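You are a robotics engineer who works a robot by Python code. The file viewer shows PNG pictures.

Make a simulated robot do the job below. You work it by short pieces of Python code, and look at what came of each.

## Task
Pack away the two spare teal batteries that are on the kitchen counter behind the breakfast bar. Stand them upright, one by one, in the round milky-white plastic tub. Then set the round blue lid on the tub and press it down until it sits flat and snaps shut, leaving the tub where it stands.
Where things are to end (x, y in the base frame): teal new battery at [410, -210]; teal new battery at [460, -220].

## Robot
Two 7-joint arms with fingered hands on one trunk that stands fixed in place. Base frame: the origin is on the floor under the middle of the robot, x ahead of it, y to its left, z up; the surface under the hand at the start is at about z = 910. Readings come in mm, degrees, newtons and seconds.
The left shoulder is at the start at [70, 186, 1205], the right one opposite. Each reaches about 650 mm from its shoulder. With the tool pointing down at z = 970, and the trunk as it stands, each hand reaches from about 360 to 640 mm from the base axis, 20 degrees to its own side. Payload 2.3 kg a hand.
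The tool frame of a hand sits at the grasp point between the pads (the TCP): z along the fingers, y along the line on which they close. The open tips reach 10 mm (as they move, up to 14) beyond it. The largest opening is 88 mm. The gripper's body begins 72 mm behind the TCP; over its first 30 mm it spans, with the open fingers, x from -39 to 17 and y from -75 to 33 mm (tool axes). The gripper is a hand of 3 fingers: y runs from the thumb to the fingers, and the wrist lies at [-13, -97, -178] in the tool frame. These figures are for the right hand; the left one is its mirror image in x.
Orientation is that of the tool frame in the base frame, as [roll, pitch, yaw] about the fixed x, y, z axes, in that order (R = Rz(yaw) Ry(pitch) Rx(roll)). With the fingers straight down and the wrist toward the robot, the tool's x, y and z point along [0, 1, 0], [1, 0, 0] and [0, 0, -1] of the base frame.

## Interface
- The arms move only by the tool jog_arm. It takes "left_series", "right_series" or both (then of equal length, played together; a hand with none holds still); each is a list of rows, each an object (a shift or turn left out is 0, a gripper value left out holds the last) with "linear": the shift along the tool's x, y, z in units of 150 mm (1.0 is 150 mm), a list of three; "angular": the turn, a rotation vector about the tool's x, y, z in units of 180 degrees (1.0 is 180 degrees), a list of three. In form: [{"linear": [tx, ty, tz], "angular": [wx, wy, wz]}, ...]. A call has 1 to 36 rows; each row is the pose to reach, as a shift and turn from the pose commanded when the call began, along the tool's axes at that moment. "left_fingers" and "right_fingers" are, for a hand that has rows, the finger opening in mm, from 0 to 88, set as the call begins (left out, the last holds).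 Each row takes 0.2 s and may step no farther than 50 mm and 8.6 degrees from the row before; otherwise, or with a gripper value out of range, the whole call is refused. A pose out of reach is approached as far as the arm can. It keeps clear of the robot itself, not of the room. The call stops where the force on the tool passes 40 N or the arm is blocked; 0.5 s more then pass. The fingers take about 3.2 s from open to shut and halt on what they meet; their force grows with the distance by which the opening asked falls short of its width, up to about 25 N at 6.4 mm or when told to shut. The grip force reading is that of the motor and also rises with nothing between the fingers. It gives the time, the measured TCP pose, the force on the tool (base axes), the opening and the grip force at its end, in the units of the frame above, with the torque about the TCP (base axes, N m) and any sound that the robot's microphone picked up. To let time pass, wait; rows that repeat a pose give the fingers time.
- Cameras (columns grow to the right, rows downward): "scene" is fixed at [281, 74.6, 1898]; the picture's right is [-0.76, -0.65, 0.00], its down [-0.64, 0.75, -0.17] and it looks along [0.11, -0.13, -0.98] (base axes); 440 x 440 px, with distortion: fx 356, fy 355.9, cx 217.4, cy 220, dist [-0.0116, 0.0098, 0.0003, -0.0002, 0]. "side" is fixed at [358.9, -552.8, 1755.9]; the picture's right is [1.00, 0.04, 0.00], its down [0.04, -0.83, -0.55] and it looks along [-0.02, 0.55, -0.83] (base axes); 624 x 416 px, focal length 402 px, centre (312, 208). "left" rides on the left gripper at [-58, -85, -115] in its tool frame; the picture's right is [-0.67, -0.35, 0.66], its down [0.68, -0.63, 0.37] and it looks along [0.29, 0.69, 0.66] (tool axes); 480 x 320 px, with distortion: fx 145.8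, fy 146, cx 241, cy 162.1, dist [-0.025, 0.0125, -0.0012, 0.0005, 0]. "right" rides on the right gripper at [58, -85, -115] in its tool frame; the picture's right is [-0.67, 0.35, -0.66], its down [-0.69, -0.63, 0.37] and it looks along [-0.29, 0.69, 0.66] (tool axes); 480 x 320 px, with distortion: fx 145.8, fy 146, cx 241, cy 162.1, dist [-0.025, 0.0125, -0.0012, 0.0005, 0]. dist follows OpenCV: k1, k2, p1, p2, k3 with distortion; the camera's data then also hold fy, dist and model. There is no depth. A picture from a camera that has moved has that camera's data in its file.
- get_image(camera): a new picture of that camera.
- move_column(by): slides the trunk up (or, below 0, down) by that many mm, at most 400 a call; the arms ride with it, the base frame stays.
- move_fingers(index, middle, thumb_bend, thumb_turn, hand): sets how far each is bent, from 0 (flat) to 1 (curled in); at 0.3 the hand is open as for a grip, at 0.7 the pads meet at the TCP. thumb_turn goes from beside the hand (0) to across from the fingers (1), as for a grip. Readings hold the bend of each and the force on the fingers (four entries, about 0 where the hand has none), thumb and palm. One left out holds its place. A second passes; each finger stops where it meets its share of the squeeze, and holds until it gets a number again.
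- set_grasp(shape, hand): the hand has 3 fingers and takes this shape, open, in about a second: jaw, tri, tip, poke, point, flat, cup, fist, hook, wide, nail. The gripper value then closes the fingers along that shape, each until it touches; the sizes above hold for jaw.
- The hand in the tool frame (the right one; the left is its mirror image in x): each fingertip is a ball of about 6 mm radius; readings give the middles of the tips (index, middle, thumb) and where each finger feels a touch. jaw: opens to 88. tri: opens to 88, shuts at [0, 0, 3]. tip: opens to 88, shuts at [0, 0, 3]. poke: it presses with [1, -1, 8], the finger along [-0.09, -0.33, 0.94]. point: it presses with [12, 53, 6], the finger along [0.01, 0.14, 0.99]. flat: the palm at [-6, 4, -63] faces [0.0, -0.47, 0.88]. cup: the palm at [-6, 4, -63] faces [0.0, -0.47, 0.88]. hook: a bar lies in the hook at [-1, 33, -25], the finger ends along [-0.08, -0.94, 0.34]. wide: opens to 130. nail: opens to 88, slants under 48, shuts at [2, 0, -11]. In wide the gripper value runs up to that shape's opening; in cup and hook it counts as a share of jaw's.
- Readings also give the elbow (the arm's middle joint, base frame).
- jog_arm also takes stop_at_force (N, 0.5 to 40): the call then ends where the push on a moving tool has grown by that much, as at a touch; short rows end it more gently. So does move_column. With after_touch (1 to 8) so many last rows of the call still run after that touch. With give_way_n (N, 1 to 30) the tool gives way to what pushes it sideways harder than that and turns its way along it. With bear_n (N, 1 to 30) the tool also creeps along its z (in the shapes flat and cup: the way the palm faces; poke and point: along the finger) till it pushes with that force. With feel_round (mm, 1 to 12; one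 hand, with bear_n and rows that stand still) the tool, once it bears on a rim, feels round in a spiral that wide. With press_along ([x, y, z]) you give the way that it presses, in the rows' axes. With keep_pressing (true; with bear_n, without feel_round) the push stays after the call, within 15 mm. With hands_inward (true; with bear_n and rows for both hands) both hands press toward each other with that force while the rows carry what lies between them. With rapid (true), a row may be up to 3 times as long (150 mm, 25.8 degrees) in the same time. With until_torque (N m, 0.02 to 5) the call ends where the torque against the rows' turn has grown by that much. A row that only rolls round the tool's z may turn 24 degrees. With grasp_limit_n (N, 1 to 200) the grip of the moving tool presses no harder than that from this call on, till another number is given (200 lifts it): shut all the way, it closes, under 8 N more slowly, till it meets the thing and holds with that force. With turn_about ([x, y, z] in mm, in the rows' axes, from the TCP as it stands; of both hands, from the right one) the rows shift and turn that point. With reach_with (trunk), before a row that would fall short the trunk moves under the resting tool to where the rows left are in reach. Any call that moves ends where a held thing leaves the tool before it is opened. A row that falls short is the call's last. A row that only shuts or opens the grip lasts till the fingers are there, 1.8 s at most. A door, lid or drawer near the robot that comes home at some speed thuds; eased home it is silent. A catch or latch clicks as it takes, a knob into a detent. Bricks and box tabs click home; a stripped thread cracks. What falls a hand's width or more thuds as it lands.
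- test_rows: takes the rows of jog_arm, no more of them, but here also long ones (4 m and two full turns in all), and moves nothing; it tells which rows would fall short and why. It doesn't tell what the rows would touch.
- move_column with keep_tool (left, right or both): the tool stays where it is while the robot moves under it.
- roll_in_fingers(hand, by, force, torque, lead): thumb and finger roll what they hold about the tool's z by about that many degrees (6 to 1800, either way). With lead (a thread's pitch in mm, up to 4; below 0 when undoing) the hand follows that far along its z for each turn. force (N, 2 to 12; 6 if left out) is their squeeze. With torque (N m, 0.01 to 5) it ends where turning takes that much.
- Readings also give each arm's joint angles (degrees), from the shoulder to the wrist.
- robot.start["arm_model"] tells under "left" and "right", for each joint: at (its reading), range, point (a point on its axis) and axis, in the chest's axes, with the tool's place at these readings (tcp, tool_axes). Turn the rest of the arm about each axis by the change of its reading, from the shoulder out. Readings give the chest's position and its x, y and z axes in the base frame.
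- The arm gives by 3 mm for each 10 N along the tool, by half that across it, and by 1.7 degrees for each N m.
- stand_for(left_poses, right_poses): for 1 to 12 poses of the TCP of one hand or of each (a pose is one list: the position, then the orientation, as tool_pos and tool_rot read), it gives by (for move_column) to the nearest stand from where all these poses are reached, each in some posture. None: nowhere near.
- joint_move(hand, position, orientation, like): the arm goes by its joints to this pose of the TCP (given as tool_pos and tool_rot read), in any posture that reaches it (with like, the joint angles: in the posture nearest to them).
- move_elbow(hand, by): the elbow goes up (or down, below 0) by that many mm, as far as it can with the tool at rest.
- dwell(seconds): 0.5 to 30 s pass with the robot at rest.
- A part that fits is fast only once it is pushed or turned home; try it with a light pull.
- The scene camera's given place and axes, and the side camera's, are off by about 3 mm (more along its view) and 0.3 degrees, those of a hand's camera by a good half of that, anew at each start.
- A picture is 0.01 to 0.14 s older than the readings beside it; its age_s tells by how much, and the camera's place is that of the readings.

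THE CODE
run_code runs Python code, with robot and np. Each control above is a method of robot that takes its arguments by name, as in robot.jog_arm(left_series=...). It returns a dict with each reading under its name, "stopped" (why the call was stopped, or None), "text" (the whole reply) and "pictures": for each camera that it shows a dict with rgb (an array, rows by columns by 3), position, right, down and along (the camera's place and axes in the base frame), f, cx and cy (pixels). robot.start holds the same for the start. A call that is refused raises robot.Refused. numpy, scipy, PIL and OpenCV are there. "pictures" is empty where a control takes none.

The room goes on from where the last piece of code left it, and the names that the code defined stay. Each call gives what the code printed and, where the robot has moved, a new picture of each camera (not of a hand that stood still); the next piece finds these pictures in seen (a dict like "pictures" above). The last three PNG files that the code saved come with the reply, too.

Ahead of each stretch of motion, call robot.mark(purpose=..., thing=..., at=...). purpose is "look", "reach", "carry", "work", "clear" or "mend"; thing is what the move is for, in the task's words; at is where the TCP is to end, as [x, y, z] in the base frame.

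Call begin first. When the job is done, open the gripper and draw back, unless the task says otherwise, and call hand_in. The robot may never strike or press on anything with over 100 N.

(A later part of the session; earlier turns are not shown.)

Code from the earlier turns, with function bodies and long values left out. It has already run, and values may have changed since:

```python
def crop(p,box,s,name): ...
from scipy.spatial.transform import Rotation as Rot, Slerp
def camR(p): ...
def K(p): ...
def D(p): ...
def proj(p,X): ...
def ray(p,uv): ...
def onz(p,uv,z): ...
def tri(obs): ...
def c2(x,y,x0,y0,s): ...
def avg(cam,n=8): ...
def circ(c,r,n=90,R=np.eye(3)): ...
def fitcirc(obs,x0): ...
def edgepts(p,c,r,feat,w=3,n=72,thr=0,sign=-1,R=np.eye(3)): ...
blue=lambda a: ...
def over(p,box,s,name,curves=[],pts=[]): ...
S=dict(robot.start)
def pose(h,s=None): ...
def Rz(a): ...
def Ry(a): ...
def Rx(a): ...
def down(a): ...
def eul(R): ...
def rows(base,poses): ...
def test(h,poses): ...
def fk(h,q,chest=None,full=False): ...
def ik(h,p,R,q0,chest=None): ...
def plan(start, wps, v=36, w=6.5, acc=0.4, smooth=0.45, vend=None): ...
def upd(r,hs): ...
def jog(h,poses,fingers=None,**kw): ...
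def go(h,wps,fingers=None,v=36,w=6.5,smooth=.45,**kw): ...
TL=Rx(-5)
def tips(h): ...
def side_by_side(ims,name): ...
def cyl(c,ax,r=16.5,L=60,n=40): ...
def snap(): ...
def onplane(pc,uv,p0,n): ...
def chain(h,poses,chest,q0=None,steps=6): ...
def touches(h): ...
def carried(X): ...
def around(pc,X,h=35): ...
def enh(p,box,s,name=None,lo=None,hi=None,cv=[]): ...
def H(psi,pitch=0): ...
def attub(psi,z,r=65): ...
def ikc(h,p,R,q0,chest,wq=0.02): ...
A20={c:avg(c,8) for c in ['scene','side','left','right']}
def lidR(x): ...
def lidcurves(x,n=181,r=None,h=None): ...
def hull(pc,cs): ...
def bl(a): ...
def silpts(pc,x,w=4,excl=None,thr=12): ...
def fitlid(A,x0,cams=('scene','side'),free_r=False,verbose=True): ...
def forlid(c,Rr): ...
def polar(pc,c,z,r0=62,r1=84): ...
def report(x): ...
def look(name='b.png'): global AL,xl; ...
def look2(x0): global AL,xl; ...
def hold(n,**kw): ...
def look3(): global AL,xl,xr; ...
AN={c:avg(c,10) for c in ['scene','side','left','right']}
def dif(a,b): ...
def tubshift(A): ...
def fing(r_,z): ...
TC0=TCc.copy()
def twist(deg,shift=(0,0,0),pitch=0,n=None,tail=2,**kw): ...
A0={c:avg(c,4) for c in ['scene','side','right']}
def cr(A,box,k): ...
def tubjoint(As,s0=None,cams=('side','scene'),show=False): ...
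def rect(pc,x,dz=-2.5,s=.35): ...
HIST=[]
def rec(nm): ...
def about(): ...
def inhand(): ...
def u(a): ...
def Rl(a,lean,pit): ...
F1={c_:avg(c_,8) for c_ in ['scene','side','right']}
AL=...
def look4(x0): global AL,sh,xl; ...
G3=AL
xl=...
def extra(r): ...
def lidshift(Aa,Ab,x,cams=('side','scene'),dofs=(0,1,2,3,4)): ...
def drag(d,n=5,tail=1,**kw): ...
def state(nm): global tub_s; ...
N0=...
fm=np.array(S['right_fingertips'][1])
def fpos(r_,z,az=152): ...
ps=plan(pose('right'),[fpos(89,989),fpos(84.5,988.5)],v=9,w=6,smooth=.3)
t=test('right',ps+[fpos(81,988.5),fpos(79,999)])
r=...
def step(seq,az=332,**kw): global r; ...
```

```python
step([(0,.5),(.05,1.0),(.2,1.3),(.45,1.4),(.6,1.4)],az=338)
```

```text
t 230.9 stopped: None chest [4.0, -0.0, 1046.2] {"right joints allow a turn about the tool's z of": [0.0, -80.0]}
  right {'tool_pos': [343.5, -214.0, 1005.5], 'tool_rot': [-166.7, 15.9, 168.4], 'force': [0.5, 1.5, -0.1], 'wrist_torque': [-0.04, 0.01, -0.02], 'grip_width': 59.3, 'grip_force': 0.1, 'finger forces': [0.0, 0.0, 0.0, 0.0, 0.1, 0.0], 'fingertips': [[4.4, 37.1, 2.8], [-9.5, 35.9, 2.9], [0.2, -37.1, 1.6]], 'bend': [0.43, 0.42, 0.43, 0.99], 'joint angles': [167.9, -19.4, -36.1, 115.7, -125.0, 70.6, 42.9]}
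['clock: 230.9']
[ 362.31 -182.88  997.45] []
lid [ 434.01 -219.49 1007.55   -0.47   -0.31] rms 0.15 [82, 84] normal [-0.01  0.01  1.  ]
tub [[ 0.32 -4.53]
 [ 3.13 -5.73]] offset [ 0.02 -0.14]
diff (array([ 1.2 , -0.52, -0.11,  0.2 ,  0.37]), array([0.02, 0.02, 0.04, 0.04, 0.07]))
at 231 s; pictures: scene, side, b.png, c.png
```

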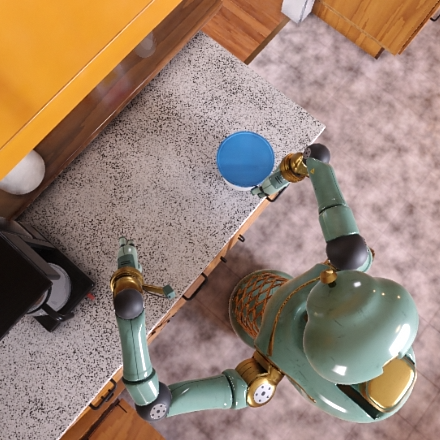

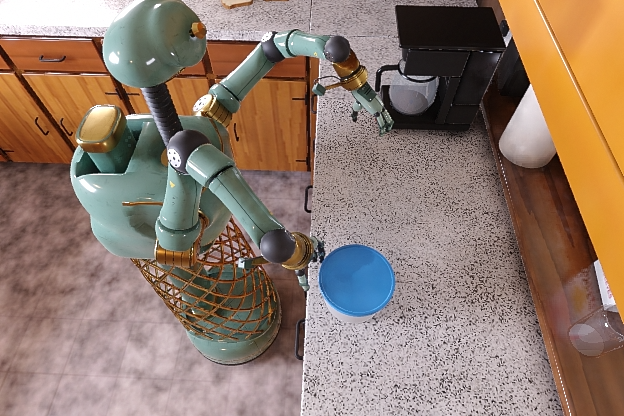

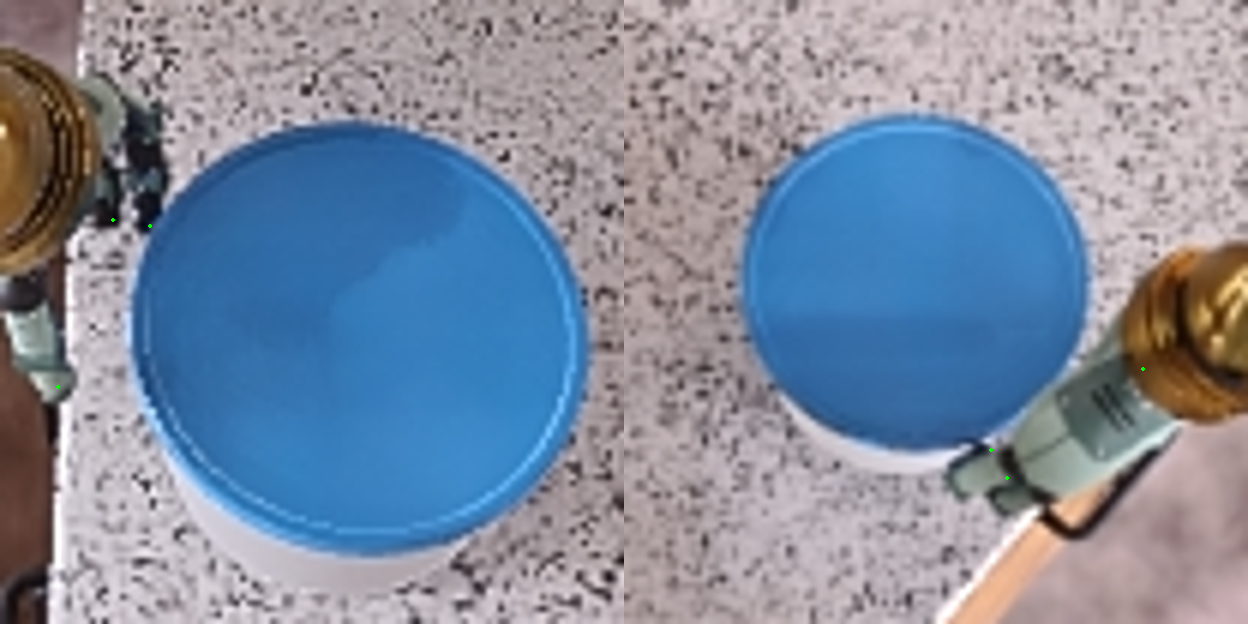

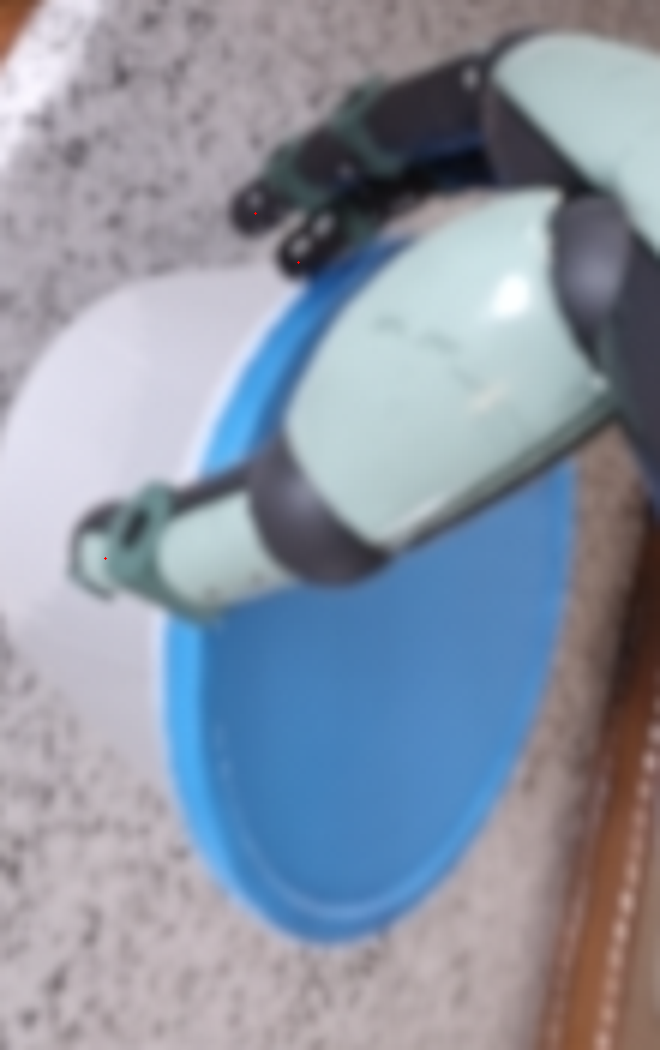

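```python
C0=AL
CH=np.array([435.5,-221.0,0]); Rq=down(60)@Rx(-.2); tg=CH+u(150)*4
robot.mark(purpose='work',thing='round blue lid',at=[round(tg[0]),round(tg[1]),1009])
p,R=pose('right')
W=[(p+u(155)*6,R),(p+u(155)*8+[0,0,27],R),(tg+[0,0,1031],Rq),(tg+[0,0,1018.5],Rq)]
ps=[(p+u(155)*2,R)]+plan((p+u(155)*2,R),W,v=18,w=5,smooth=.15); t=test('right',ps); print(t,len(ps)); print(np.array([a+b@fm for a,b in ps]).round())
if t.startswith('every'):
    r=jog('right',ps)
    r=hold(6,bear_n=5,keep_pressing=True); extra(r)
    xr=np.array([435.5,-221,1003.5,0,0.]); xl=np.array([434,-219.5,1008,0,0.]); x_=np.array([434,-219.5,1007.8,-.3,-.3]); tub_s=np.array([3.1,-5.7])
    def state(nm,ref=None):
        global tub_s
        look3(); rec(nm); ref=ref or C0
        sh=tubjoint([A20,AN,A0,F1,G3,C0,AL],[[0,0],[-.9,-1],[-2.6,-2.5],[.4,-4.5],[2.9,-5.6],[3.1,-5.7],tub_s])
        tub_s=sh[-1]; dl,e=lidshift(ref,AL,x_)
        print('lid shift',dl,'tub shift vs C0',(sh[-1]-sh[-2]).round(2),'offset',(xl[:2]-TC0[:2]-sh[-1]).round(2))
    state('c5')
```

```text
every row is in reach
right fingertips at the last pose, as now bent (base frame): [[445.0, -184.0, 1015.0], [458.0, -191.0, 1015.0], [413.0, -250.0, 1015.0]] 11
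[[ 361. -182.  998.]
 [ 358. -180.  999.]
 [ 357. -180. 1011.]
 [ 360. -180. 1025.]
 [ 379. -182. 1026.]
 [ 398. -184. 1026.]
 [ 417. -187. 1027.]
 [ 436. -189. 1028.]
 [ 454. -192. 1028.]
 [ 459. -193. 1021.]
 [ 459. -193. 1016.]]
t 233.5 stopped: None chest [5.7, -0.5, 1046.6] {"right joints allow a turn about the tool's z of": [30.0, -40.0]}
  right {'tool_pos': [431.9, -217.6, 1016.5], 'tool_rot': [179.4, -0.3, 150.0], 'force': [0.2, 0.2, 1.1], 'wrist_torque': [0.03, 0.01, -0.03], 'grip_width': 59.3, 'grip_force': 0.1, 'finger forces': [0.0, 0.0, 0.1, 0.1, 0.0, 0.0], 'fingertips': [[4.4, 37.1, 2.8], [-9.5, 35.9, 2.9], [0.2, -37.1, 1.6]], 'bend': [0.43, 0.42, 0.43, 0.99], 'joint angles': [144.9, -3.0, -38.6, 77.1, -118.7, 84.2, 75.8]}
t 235.2 stopped: None chest [5.1, 0.5, 1046.4] {'left_mean force': [-0.01, -0.2, -0.03], 'right_mean force': [0.42, -0.6, 4.19], 'right_still pressing with': 5, 'right_touch': [None, [-6.2, 36.1, 10.3], [3.0, -42.7, 9.1]], "right joints allow a turn about the tool's z of": [30.0, -40.0]}
  right {'tool_pos': [432.5, -217.9, 1016.8], 'tool_rot': [179.5, 0.1, 150.0], 'force': [0.8, -1.8, 7.4], 'wrist_torque': [0.01, -0.02, -0.03], 'grip_width': 58.8, 'grip_force': 0.0, 'finger forces': [0.0, 4.1, 0.0, 0.1, 2.9, 0.1], 'fingertips': [[4.4, 37.1, 2.8], [-9.5, 35.9, 2.9], [0.2, -37.1, 1.6]], 'bend': [0.43, 0.43, 0.43, 0.99], 'joint angles': [144.8, -3.1, -38.6, 77.5, -118.4, 83.7, 75.2]}
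['clock: 235.2']
lid [ 435.92 -219.47 1004.07    0.03    1.38] rms 0.1 [76] normal [ 0.02 -0.    1.  ]
tilt 1.0 roll -0.9 lateral -3.8 far r,z 79.2 994.2 near r,z -74.0 997.0
lid [ 433.83 -219.33 1008.13   -0.4     0.15] rms 0.18 [88, 70] normal [0.   0.01 1.  ]
tilt 0.4 roll 0.2 lateral -2.5 far r,z 77.8 999.1 near r,z -75.4 1000.1
==> c5 dip right (np.float64(1.4), 358) fixed (np.float64(0.4), 69) z 1004.1 1008.1 touch [None, array([ 455.98, -189.67, 1006.83]), array([ 408.61, -253.32, 1007.32])]
lid shift [-0.14  0.26 -0.06  0.02  0.39] tub shift vs C0 [-0.11  0.08] offset [-0.04 -0.1 ]
at 235 s; pictures: scene, right, side, c.png
```

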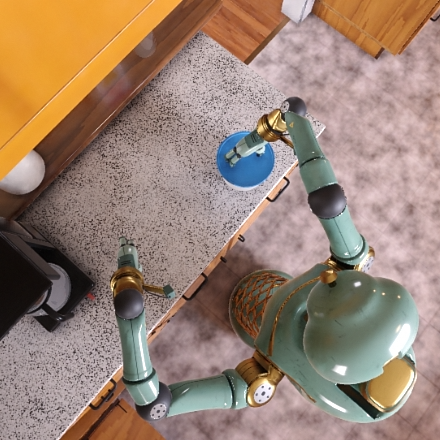

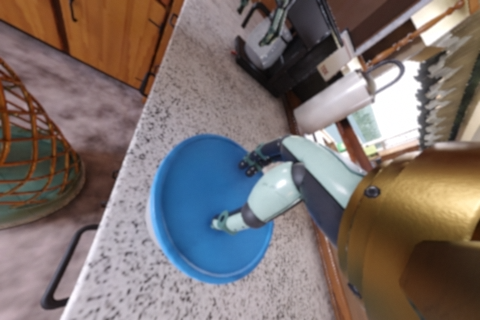

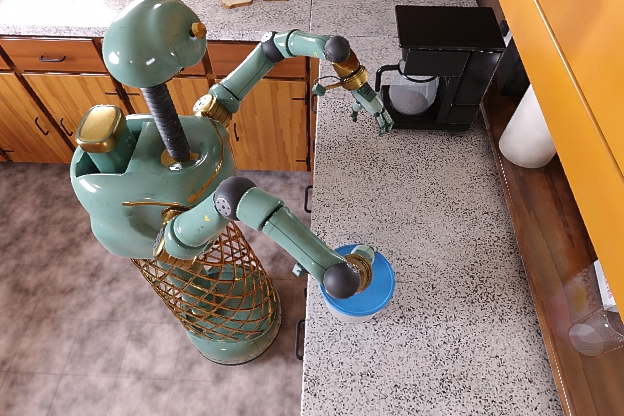

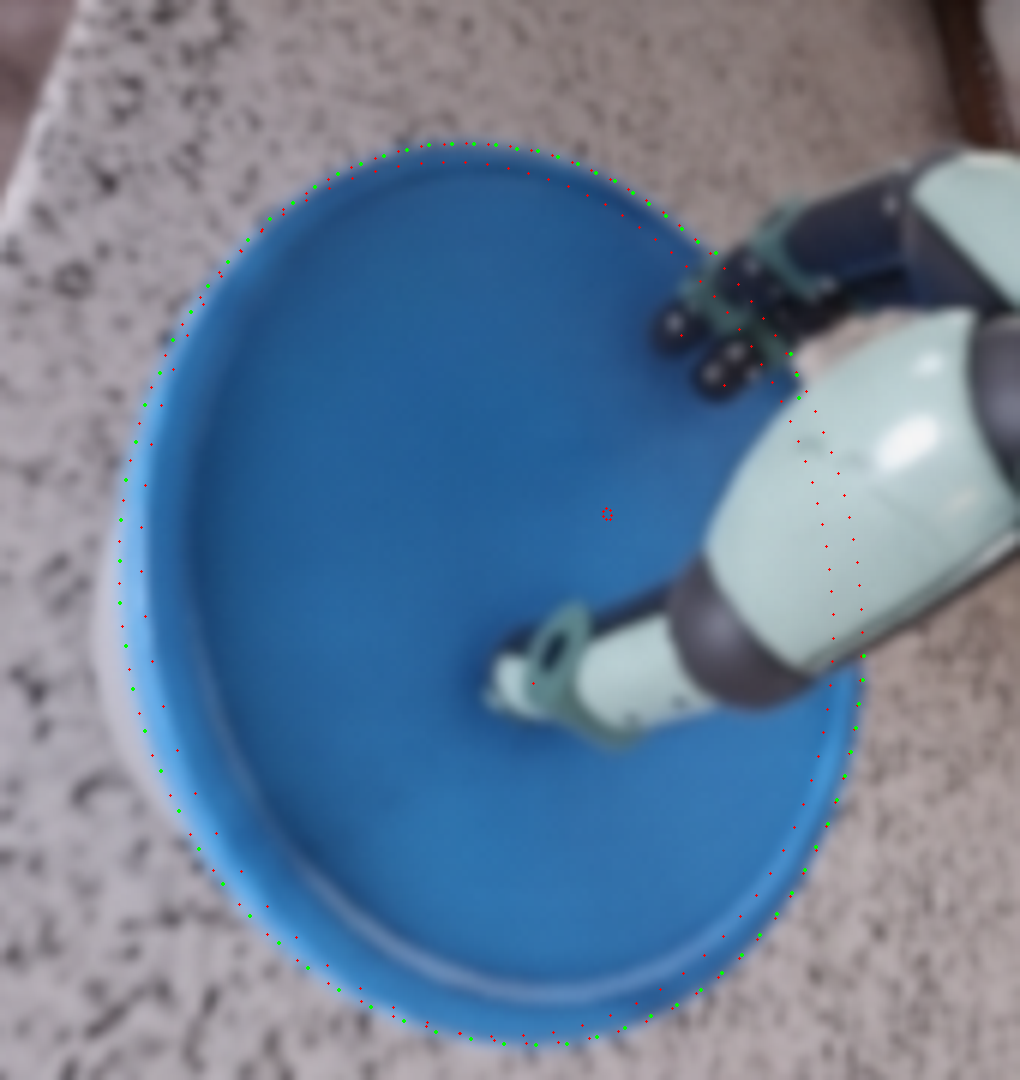

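```python
C5=AL
r=drag(u(322)*2.4,n=5,tail=4,bear_n=30,keep_pressing=True); extra(r); state('c30',C5)
```

```text
t 237.5 stopped: None chest [-1.3, 3.9, 1045.7] {'left_mean force': [0.05, -0.04, -0.19], 'right_mean force': [0.94, 0.29, 30.09], 'right_still pressing with': 30, 'right_touch': [[8.6, 37.8, 8.5], [-6.4, 33.1, 9.4], [2.7, -41.1, 8.7]], "right joints allow a turn about the tool's z of": [30.0, -40.0]}
  right {'tool_pos': [431.8, -216.2, 1015.3], 'tool_rot': [179.5, 0.3, 150.0], 'force': [-0.5, -0.5, 29.0], 'wrist_torque': [-0.13, 0.24, -0.02], 'grip_width': 56.9, 'grip_force': 1.7, 'finger forces': [11.6, 0.8, 0.1, 0.1, 16.4, 0.0], 'fingertips': [[5.0, 34.7, 3.6], [-10.2, 34.0, 2.7], [-1.4, -36.3, 2.2]], 'bend': [0.44, 0.45, 0.44, 1.0], 'joint angles': [143.1, -2.3, -38.7, 75.3, -118.3, 83.9, 75.8]}
['clock: 237.5']
lid [ 436.42 -221.12 1004.75   -0.18    1.04] rms 0.1 [77] normal [0.02 0.   1.  ]
tilt 0.9 roll -0.5 lateral -5.4 far r,z 78.5 995.0 near r,z -74.7 997.5
lid [ 433.81 -219.37 1008.02   -0.58   -0.06] rms 0.15 [86, 69] normal [-0.    0.01  1.  ]
tilt 0.3 roll 0.5 lateral -2.6 far r,z 77.7 999.1 near r,z -75.5 1000.0
==> c30 dip right (np.float64(1.1), 9) fixed (np.float64(0.6), 96) z 1004.8 1008.0 touch [array([ 443.33, -179.12, 1007.09]), array([ 453.97, -190.69, 1006.22]), array([ 408.99, -250.4 , 1006.23])]
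lid shift [-0.03  0.01 -0.15 -0.12 -0.32] tub shift vs C0 [-0.16  0.09] offset [ 0.01 -0.15]
at 238 s; pictures: scene, side, c.png
```

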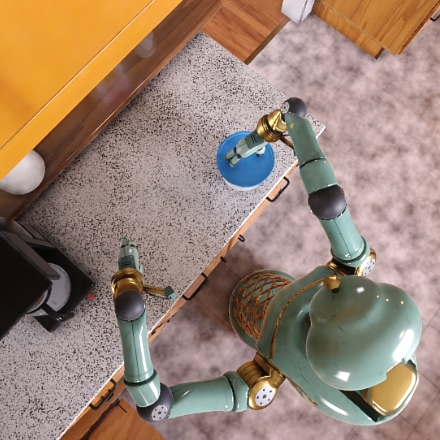

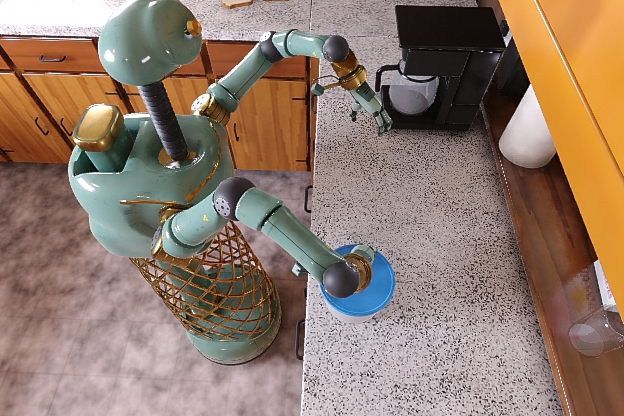

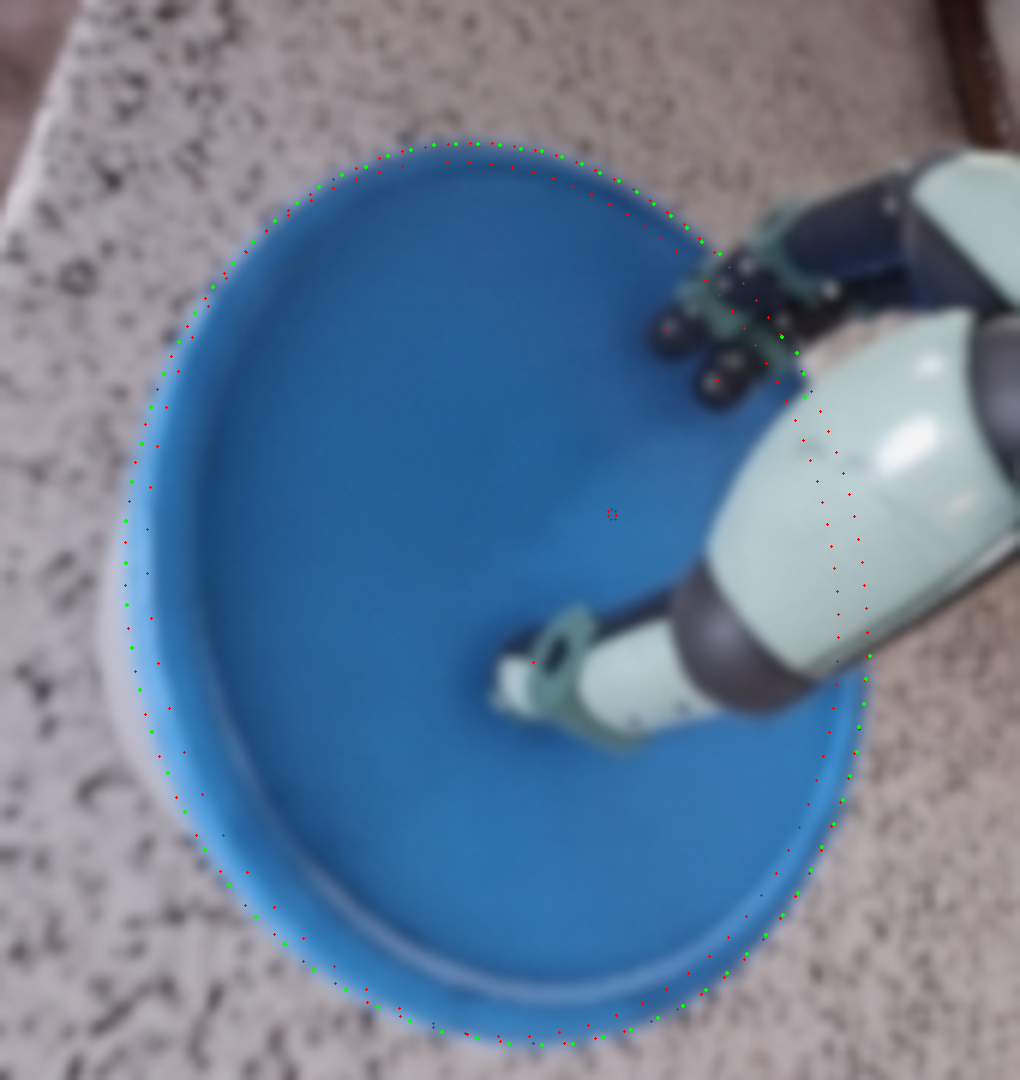

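```python
r=drag(u(325)*.8+[0,0,-3.2],n=5,tail=3); extra(r); state('c38',C5)
```

```text
t 239.3 stopped: None chest [-3.3, 4.3, 1047.1] {'left_mean force': [0.14, -0.07, 0.25], 'right_mean force': [-0.09, -0.14, 36.61], 'right_touch': [[7.2, 36.8, 8.7], [-7.3, 33.9, 9.0], [3.1, -41.4, 9.2]], "right joints allow a turn about the tool's z of": [30.0, -40.0]}
  right {'tool_pos': [431.7, -216.2, 1015.4], 'tool_rot': [179.6, 0.5, 150.0], 'force': [-0.4, -0.8, 36.8], 'wrist_torque': [-0.16, 0.27, 0.04], 'grip_width': 57.0, 'grip_force': 0.1, 'finger forces': [11.2, 4.9, 0.0, 0.0, 20.6, 0.0], 'fingertips': [[5.0, 34.7, 3.6], [-10.2, 34.6, 2.5], [-1.4, -36.3, 2.2]], 'bend': [0.44, 0.45, 0.44, 1.0], 'joint angles': [142.7, -2.0, -38.7, 74.8, -118.2, 83.9, 75.7]}
['clock: 239.3']
lid [ 435.82 -220.94 1003.58   -0.19    1.04] rms 0.1 [77] normal [0.02 0.   1.  ]
tilt 0.9 roll -0.5 lateral -4.9 far r,z 78.2 993.9 near r,z -75.0 996.3
lid [ 433.88 -219.36 1007.93   -0.54   -0.05] rms 0.15 [87, 68] normal [-0.    0.01  1.  ]
tilt 0.3 roll 0.4 lateral -2.6 far r,z 77.8 999.0 near r,z -75.4 999.8
==> c38 dip right (np.float64(1.1), 10) fixed (np.float64(0.5), 95) z 1003.6 1007.9 touch [array([ 443.96, -180.72, 1006.89]), array([ 455.07, -190.48, 1006.7 ]), array([ 408.42, -250.49, 1005.88])]
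lid shift [-0.03  0.01 -0.07 -0.11 -0.25] tub shift vs C0 [-0.1   0.07] offset [ 0.01 -0.11]
at 239 s; pictures: scene, side, c.png
```

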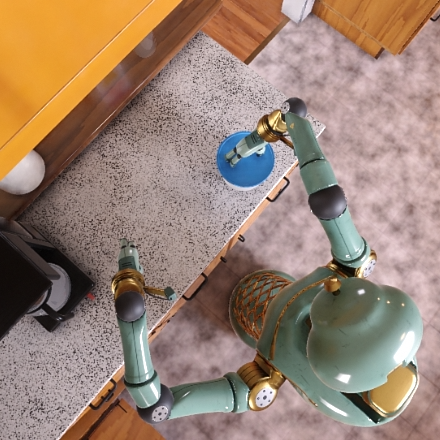

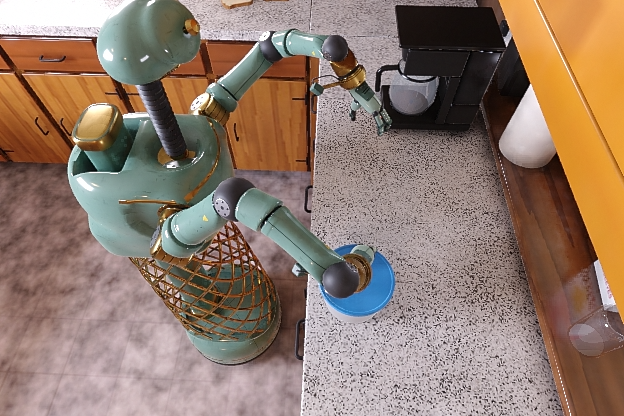

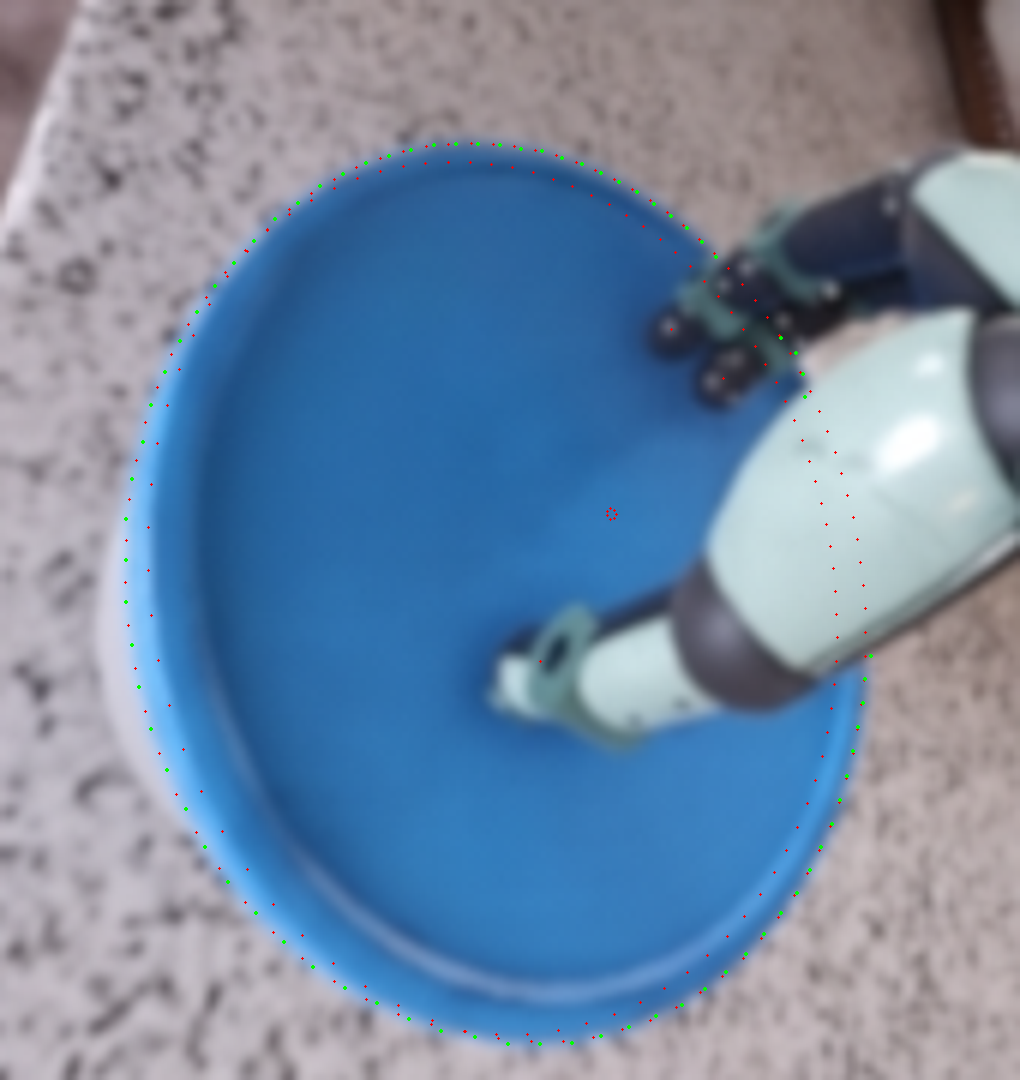

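```python
print(TL.round(2),pose('left'),S['left_joint angles'],robot.start['arm_model']['left']['range'])
pl,Rl_=pose('left')
for a in (-45,-55,-65,-75):
    for nm,T in (('TL',TL),('I',np.eye(3))):
        Rt=down(a)@T; tgl=CH+48*u(95)
        ps=plan(pose('left'),[([455,0,1052],down((a-33)/2-8)@TL),(tgl+[0,0,1040],Rt),(tgl+[0,0,1004],Rt)],v=36)
        print(a,nm,len(ps),test('left',ps).split('\n')[0][:170])
```

```text
[[ 1.   -0.    0.  ]
 [ 0.    1.    0.09]
 [-0.   -0.09  1.  ]] (array([ 462.1,  165.5, 1048.4]), array([[ 0.54,  0.84,  0.07],
       [ 0.83, -0.55,  0.11],
       [ 0.13, -0.  , -0.99]])) [122.7, 43.2, 85.8, 84.3, 99.7, 75.1, -172.0] [[-66.0, 170.0], [-23.0, 147.0], [-147.0, 147.0], [2.0, 144.0], [-164.0, 164.0], [-115.0, 115.0], [-172.0, 172.0]]
-45 TL 13 every row is in reach
-45 I 13 left hand would fall short: row 11, 12, 13 (row 11: the arm would meet the robot's body; short by 19.0 mm and 1.0 degrees; the last pose is in reach with the trunk moved 
-55 TL 13 left hand would fall short: row 11 (row 11: joint 7 at its end (1 is at the shoulder); short by 11.0 mm and 1.0 degrees; another posture of the arm reaches the last pose;
-55 I 13 left hand would fall short: row 6, 9, 10, 11, 12, 13 (row 6: joint 7 at its end (1 is at the shoulder); short by 7.0 mm and 1.0 degrees; the last pose is in reach with th
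-65 TL 13 left hand would fall short: row 3, 4, 5, 6, 7, 8, 9, 10, 11, 12, 13 (row 3: joint 7 at its end (1 is at the shoulder); short by 11.0 mm and 2.0 degrees; another posture o
-65 I 13 left hand would fall short: row 3, 4, 5, 6, 7, 8, 9, 10, 11, 12, 13 (row 3: joint 7 at its end (1 is at the shoulder); short by 11.0 mm and 2.0 degrees; the last pose is 
-75 TL 13 left hand would fall short: row 2, 3, 4, 5, 6, 7, 8, 9, 10, 11, 12, 13 (row 2: joint 7 at its end (1 is at the shoulder); short by 10.0 mm and 2.0 degrees; the last pose 
-75 I 13 left hand would fall short: row 2, 3, 4, 5, 6, 7, 8, 9, 10, 11, 12, 13 (row 2: joint 7 at its end (1 is at the shoulder); short by 10.0 mm and 2.0 degrees; no clear postu
at 239 s; pictures: scene, side
```

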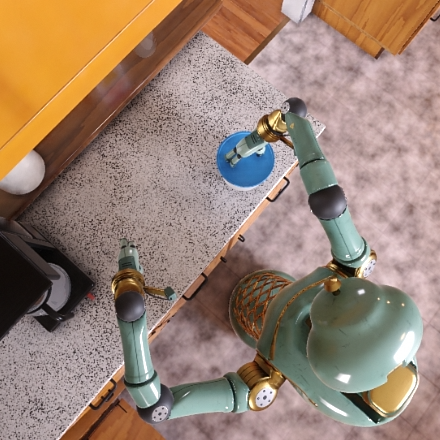

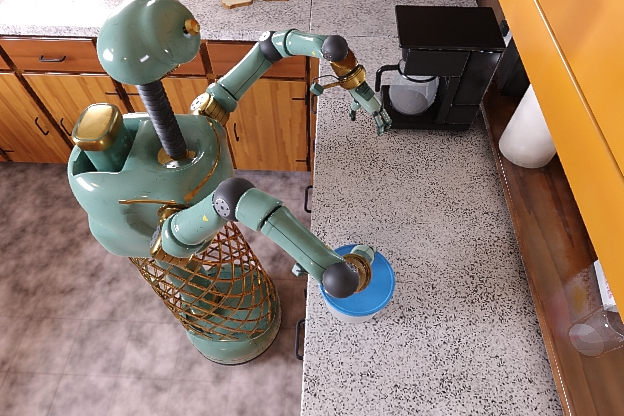

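```python
def jog2(pl_,pr_,**kw):
    return upd(robot.jog_arm(left_series=rows(pose('left'),pl_),right_series=rows(pose('right'),pr_),**kw),['left','right'])
def test2(pl_,pr_): return robot.test_rows(left_series=rows(pose('left'),pl_),right_series=rows(pose('right'),pr_))['text']
tgl=CH+48*u(92); tgr=CH+48*u(272); RL=down(-40)@Rx(-5); RR=down(48)@Rx(-3)
robot.mark(purpose='reach',thing='round blue lid',at=(tgr+[0,0,1020]).round().tolist())
p,R=pose('right')
r=jog('right',[(p-u(322)*3.2*min(1,z/15)+[0,0,z],R) for z in (3,8,13,19,24)],fingers=63); extra(r)
pl_=plan(pose('left'),[([458,0,1055],down(-37)@Rx(-6)),(tgl+[0,0,1045],RL),(tgl+[0,0,1025],RL)],v=34,smooth=.35)
p,R=pose('right'); n=len(pl_); sl=Slerp([0,1],Rot.from_matrix([R,RR]))
ss=np.clip(np.arange(1,n+1)/(n-4),0,1); ss=ss*ss*(3-2*ss)
pr_=[(p+(tgr+[0,0,1023]-p)*s+[0,0,4*np.sin(np.pi*s)],sl(s).as_matrix()) for s in ss]
t=test2(pl_+[(tgl+[0,0,1002],RL)],pr_+[(tgr+[0,0,1002],RR)]); print(t)
if t.startswith('every'):
    r=jog2(pl_,pr_,left_fingers=0,right_fingers=0); extra(r)
    print(tips('left'),tips('right'))
    AL={c_:avg(c_,6) for c_ in ['scene','side','right','left']}
    xq,_=fitlid(AL,np.array([434,-219.5,1006,0,0.]),('left',)); xr,_=fitlid(AL,xr,('right',))
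    over(AL['left'],(170,60,400,260),5,'c.png',[tips('left')])
```

```text
t 241.2 stopped: None chest [5.0, 0.9, 1047.2] {"right joints allow a turn about the tool's z of": [30.0, -40.0]}
  right {'tool_pos': [433.2, -218.4, 1023.0], 'tool_rot': [179.6, -0.1, 149.9], 'force': [0.2, 0.1, 0.8], 'wrist_torque': [0.0, -0.01, 0.0], 'grip_width': 61.5, 'grip_force': 0.0, 'finger forces': [0.0, 0.0, 0.1, 0.1, 0.1, 0.0], 'fingertips': [[5.2, 36.8, 3.2], [-8.8, 37.0, 3.1], [-0.6, -38.6, 2.0]], 'bend': [0.41, 0.41, 0.43, 0.99], 'joint angles': [145.2, -3.2, -39.3, 76.0, -118.7, 85.4, 76.7]}
['clock: 241.2']
every row is in reach
left fingertips at the last pose, as now bent (base frame): [[461.0, -204.0, 1002.0], [470.0, -192.0, 1002.0], [404.0, -149.0, 995.0]]
right fingertips at the last pose, as now bent (base frame): [[457.0, -237.0, 1002.0], [467.0, -246.0, 1002.0], [410.0, -296.0, 999.0]]
t 245.0 stopped: None chest [5.5, -3.4, 1047.3] {"left joints allow a turn about the tool's z of": [10.0, -10.0], "right joints allow a turn about the tool's z of": [40.0, -40.0]}
  left {'tool_pos': [434.8, -173.4, 1024.8], 'tool_rot': [174.9, -0.2, 50.3], 'force': [0.0, 0.3, 1.3], 'wrist_torque': [0.01, -0.01, 0.01], 'grip_width': 0.0, 'grip_force': 3.3, 'finger forces': [0.0, 0.0, 0.1, 0.0, 0.1, 0.1], 'fingertips': [[-5.0, 3.1, 4.1], [9.6, 1.0, 2.7], [-0.8, -4.3, 2.3]], 'bend': [0.7, 0.71, 0.7, 1.0], 'joint angles': [119.3, -17.8, 87.3, 48.5, 97.5, 62.5, -148.3]}
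  right {'tool_pos': [435.4, -266.1, 1024.1], 'tool_rot': [176.8, -0.1, 138.4], 'force': [-0.3, -1.2, 0.8], 'wrist_torque': [-0.01, 0.02, 0.01], 'grip_width': 0.0, 'grip_force': 3.0, 'finger forces': [0.1, 0.0, 0.0, 0.0, 0.0, 0.0], 'fingertips': [[5.5, -0.3, 2.9], [-9.6, 0.2, 2.1], [-1.2, -6.3, 1.7]], 'bend': [0.7, 0.71, 0.69, 1.0], 'joint angles': [145.6, 1.8, -44.5, 76.9, -116.6, 82.1, 78.9]}
['clock: 245.0', "left joints allow a turn about the tool's z of: [10.0, -10.0]"]
[[ 434.27 -179.44 1020.97]
 [ 441.89 -166.8  1022.23]
 [ 431.16 -171.4  1022.12]] [[ 431.19 -262.55 1021.2 ]
 [ 442.79 -272.23 1022.  ]
 [ 432.18 -271.53 1022.05]]
lid [ 436.08 -222.09 1004.54    0.47    1.01] rms 0.09 [65] normal [ 0.02 -0.01  1.  ]
lid [ 437.16 -221.48 1003.15    0.05    1.26] rms 0.1 [73] normal [ 0.02 -0.    1.  ]
at 246 s; pictures: scene, right, left, side, c.png
```

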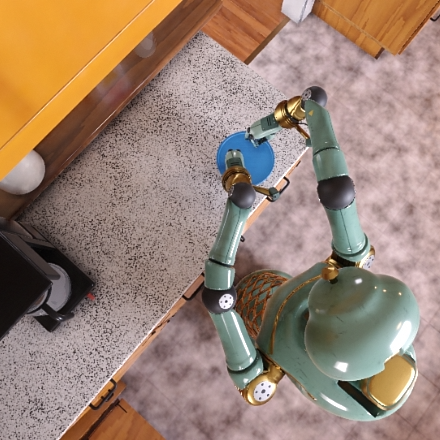

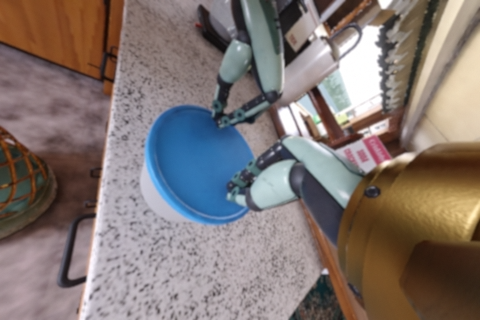

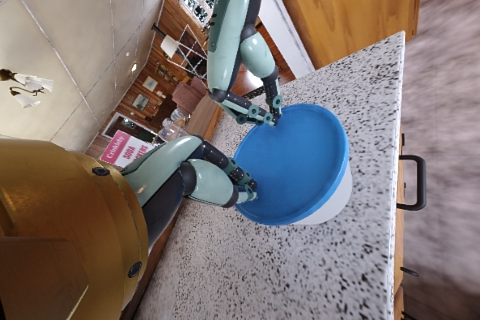

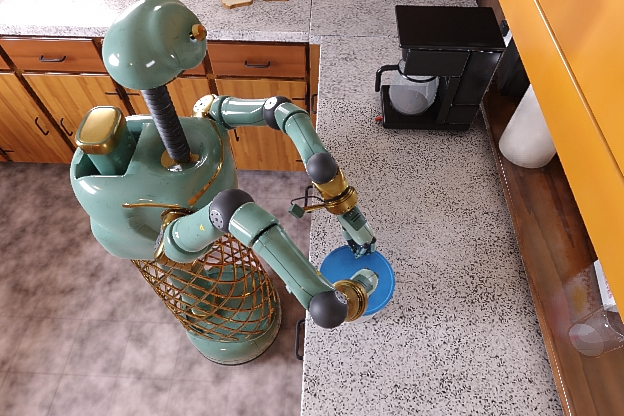

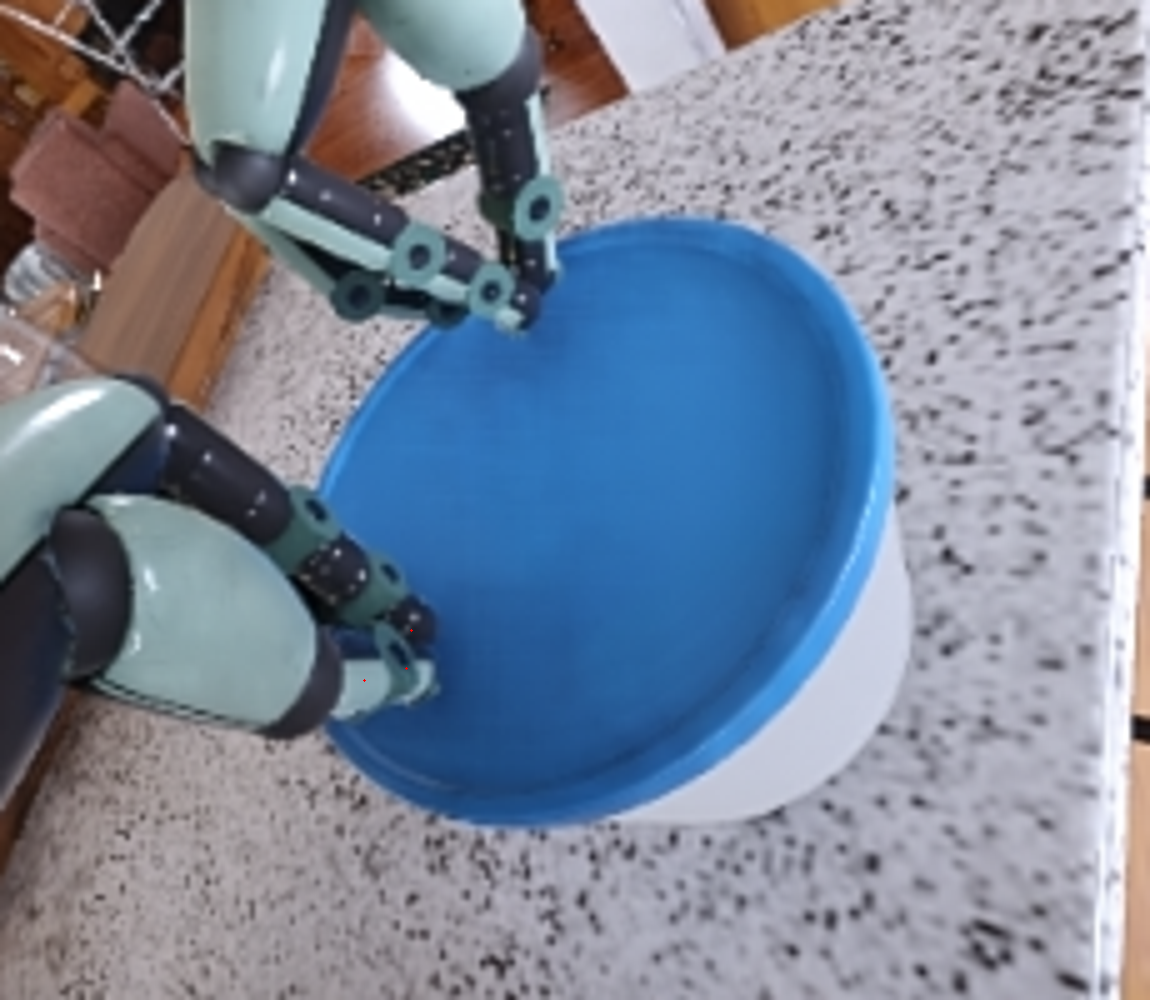

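```python
T0=AL
def drag2(dl,dr_,n=5,tail=1,**kw):
    a={}
    for h,d in (('left',dl),('right',dr_)):
        p,R=pose(h); v=R.T@np.array(d,float)/150
        a[h+'_series']=[dict(linear=(v*min(1,(i+1)/n)).tolist()) for i in range(n+tail)]
    return upd(robot.jog_arm(**a,**kw),['left','right'])
def state2(ref):
    global AL,xq,xr
    AL={c_:avg(c_,5) for c_ in ['scene','side','right','left']}
    xq,_=fitlid(AL,xq,('left',)); xr,_=fitlid(AL,xr,('right',))
    print('lid shift',lidshift(ref,AL,x_)[0]); print(touches('left'),touches('right'))
    over(AL['left'],(170,60,400,260),5,'c.png',[])
robot.mark(purpose='work',thing='round blue lid',at=(tgr+[0,0,1009]).round().tolist())
r=drag2([0,0,-6],[0,0,-6],n=3,tail=0)
r=drag2([.4,0,0],[.4,0,0],n=4,tail=2,bear_n=8,keep_pressing=True); extra(r); state2(T0)
```

```text
t 247.0 stopped: None chest [5.6, -3.6, 1047.3] {"left joints allow a turn about the tool's z of": [10.0, -10.0], "right joints allow a turn about the tool's z of": [40.0, -40.0]}
  left {'tool_pos': [434.9, -173.9, 1019.1], 'tool_rot': [174.9, -0.2, 50.3], 'force': [-0.4, -0.7, -0.5], 'wrist_torque': [0.0, 0.0, 0.03], 'grip_width': 0.0, 'grip_force': 3.3, 'finger forces': [0.0, 0.1, 0.1, 0.0, 0.0, 0.0], 'fingertips': [[-5.1, 2.0, 3.1], [9.6, 1.0, 2.7], [0.2, -5.7, 2.0]], 'bend': [0.7, 0.71, 0.7, 1.0], 'joint angles': [118.7, -17.2, 86.6, 50.3, 96.8, 61.6, -147.0]}
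  right {'tool_pos': [435.8, -266.5, 1018.1], 'tool_rot': [176.8, -0.1, 138.4], 'force': [0.0, 0.1, -0.1], 'wrist_torque': [0.04, -0.05, 0.0], 'grip_width': 0.0, 'grip_force': 3.2, 'finger forces': [0.0, 0.1, 0.0, 0.0, 0.0, 0.0], 'fingertips': [[4.9, 1.3, 3.3], [-9.6, 0.2, 2.1], [-1.2, -6.3, 1.7]], 'bend': [0.7, 0.71, 0.7, 1.0], 'joint angles': [145.1, 1.9, -44.2, 77.8, -116.2, 81.2, 77.8]}
t 248.7 stopped: None chest [-0.4, -0.7, 1047.8] {'left_mean force': [-1.11, 0.65, 7.42], 'left_still pressing with': 8, 'right_mean force': [-1.73, 0.11, 6.41], 'right_still pressing with': 8, "left joints allow a turn about the tool's z of": [10.0, -10.0], "right joints allow a turn about the tool's z of": [40.0, -40.0]}
  left {'tool_pos': [433.7, -173.8, 1015.4], 'tool_rot': [174.6, 0.0, 50.2], 'force': [-2.1, -0.2, 8.6], 'wrist_torque': [-0.03, 0.07, 0.0], 'grip_width': 0.0, 'grip_force': 9.7, 'finger forces': [0.1, 0.0, 0.0, 0.1, 0.0, 0.0], 'fingertips': [[-6.3, 1.5, 3.7], [8.7, 0.8, 2.1], [1.3, -1.5, 0.9]], 'bend': [0.71, 0.72, 0.71, 1.0], 'joint angles': [117.7, -17.7, 86.3, 49.4, 96.6, 61.0, -147.5]}
  right {'tool_pos': [433.6, -264.9, 1013.9], 'tool_rot': [176.7, 0.2, 138.5], 'force': [-0.8, 0.3, 7.2], 'wrist_torque': [-0.01, -0.02, -0.01], 'grip_width': 0.0, 'grip_force': 25.0, 'finger forces': [0.1, 0.1, 0.0, 0.0, 0.0, 0.0], 'fingertips': [[5.0, -3.4, 1.2], [-8.8, 0.8, 1.6], [-2.1, 0.4, -0.2]], 'bend': [0.72, 0.72, 0.74, 1.0], 'joint angles': [143.9, 2.2, -43.8, 77.4, -115.7, 80.6, 77.4]}
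['clock: 248.7', "left joints allow a turn about the tool's z of: [10.0, -10.0]"]
lid [ 435.71 -222.79 1005.49    0.46    1.65] rms 0.1 [65] normal [ 0.03 -0.01  1.  ]
lid [ 436.57 -222.45 1003.05   -0.      2.04] rms 0.12 [70] normal [0.04 0.   1.  ]
lid shift [ 0.82 -0.15 -0.42 -0.1   0.8 ]
[] []
at 249 s; pictures: scene, right, left, side, c.png
```

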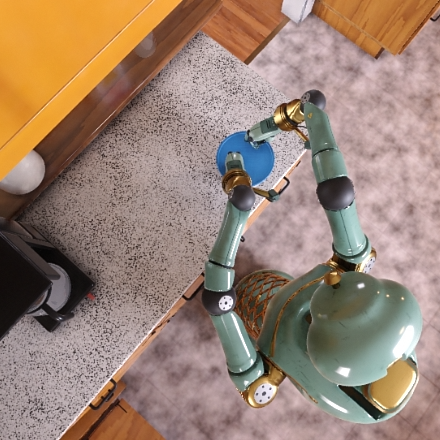

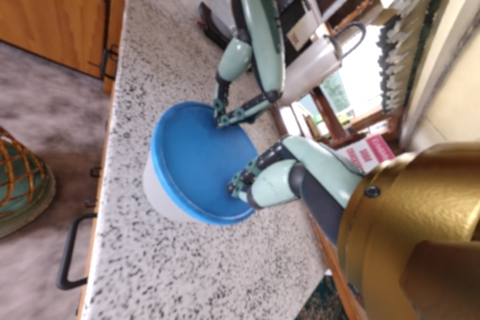

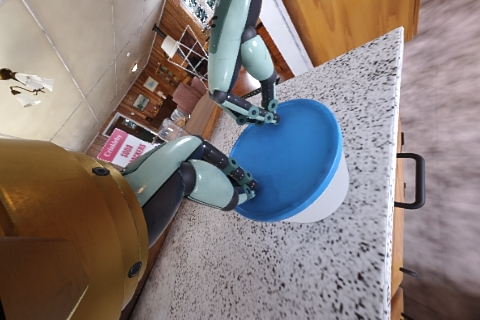

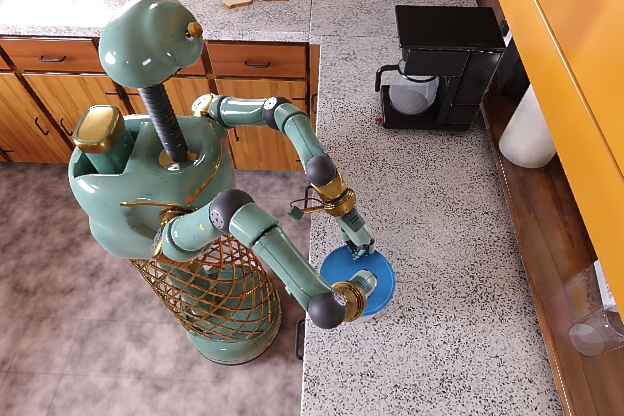

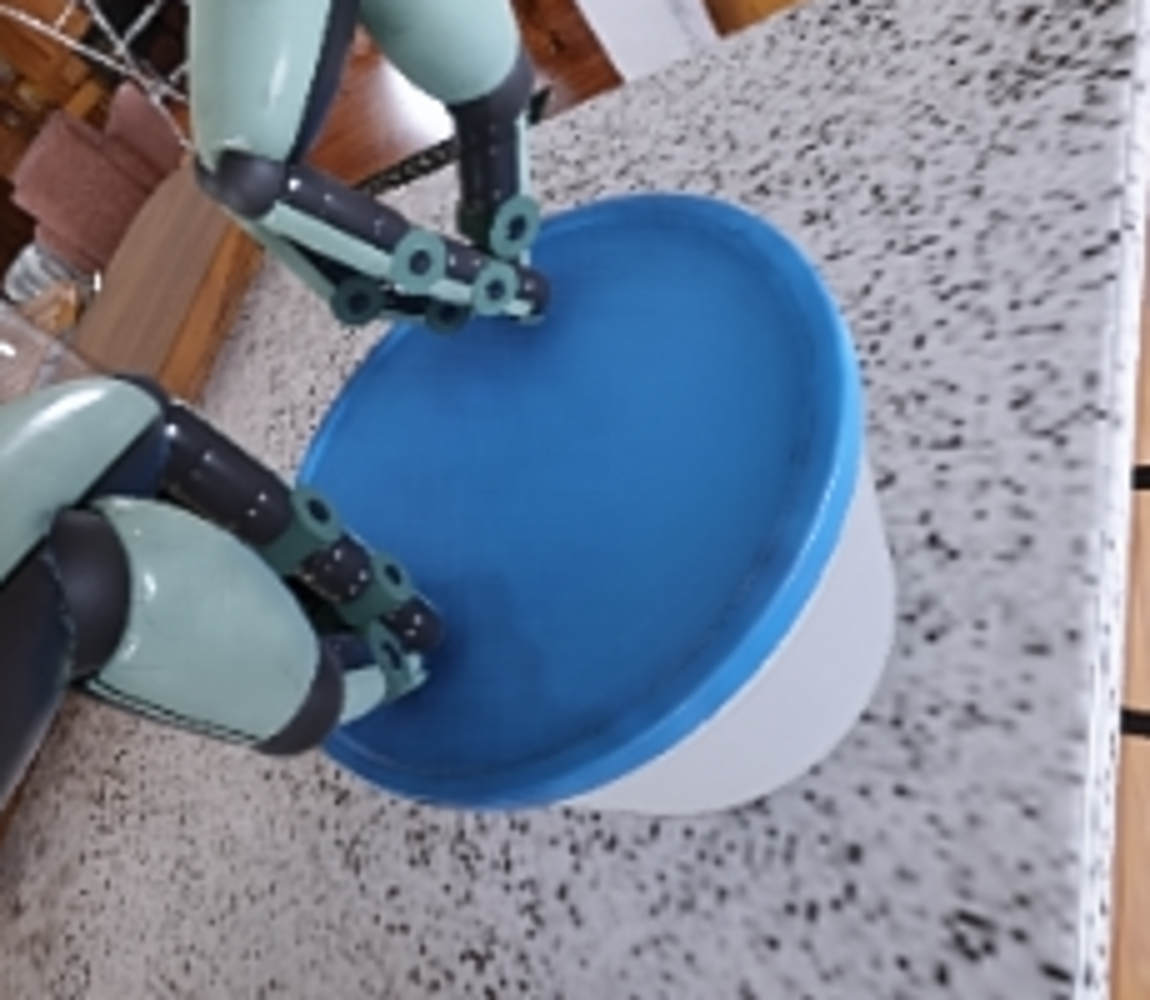

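```python
r=drag2([-.5,0,0],[-.5,0,0],n=3,tail=3,bear_n=20,keep_pressing=True); extra(r); state2(T0)
```

```text
t 250.1 stopped: None chest [-1.8, 1.4, 1046.3] {'left_mean force': [0.93, -0.29, 19.97], 'left_still pressing with': 20, 'left_touch': [None, None, [0.0, -1.6, 5.1]], 'right_mean force': [2.11, -2.84, 19.85], 'right_still pressing with': 20, "left joints allow a turn about the tool's z of": [10.0, -10.0], "right joints allow a turn about the tool's z of": [40.0, -40.0]}
  left {'tool_pos': [431.8, -172.1, 1015.8], 'tool_rot': [174.3, -0.1, 50.2], 'force': [0.0, -0.3, 21.1], 'wrist_torque': [-0.07, 0.05, 0.0], 'grip_width': 0.0, 'grip_force': 10.2, 'finger forces': [0.0, 0.0, 0.1, 0.1, 23.9, 0.0], 'fingertips': [[-5.8, 2.4, 4.5], [9.1, 2.0, 2.8], [0.6, -0.5, 2.3]], 'bend': [0.7, 0.71, 0.7, 1.0], 'joint angles': [117.5, -17.3, 86.0, 50.1, 96.1, 60.4, -146.9]}
  right {'tool_pos': [433.4, -264.3, 1014.0], 'tool_rot': [176.7, 0.8, 138.0], 'force': [2.9, -2.5, 19.5], 'wrist_torque': [-0.08, -0.07, 0.02], 'grip_width': 0.0, 'grip_force': 25.2, 'finger forces': [0.1, 0.0, 0.0, 0.1, 0.0, 0.0], 'fingertips': [[5.0, -3.4, 1.2], [-8.8, 0.8, 1.6], [-1.9, 0.8, -0.3]], 'bend': [0.72, 0.72, 0.75, 1.0], 'joint angles': [143.7, 2.1, -43.9, 77.7, -115.3, 79.9, 77.2]}
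['clock: 250.1', "left joints allow a turn about the tool's z of: [10.0, -10.0]"]
lid [ 437.14 -221.79 1005.37    0.49    0.43] rms 0.1 [66] normal [ 0.01 -0.01  1.  ]
lid [ 436.76 -221.01 1002.36   -0.02    0.75] rms 0.1 [70] normal [0.01 0.   1.  ]
lid shift [ 0.55 -0.13 -0.08  0.14 -0.3 ]
[None, None, array([ 430.97, -171.4 , 1010.57])] []
at 250 s; pictures: scene, side, c.png
```

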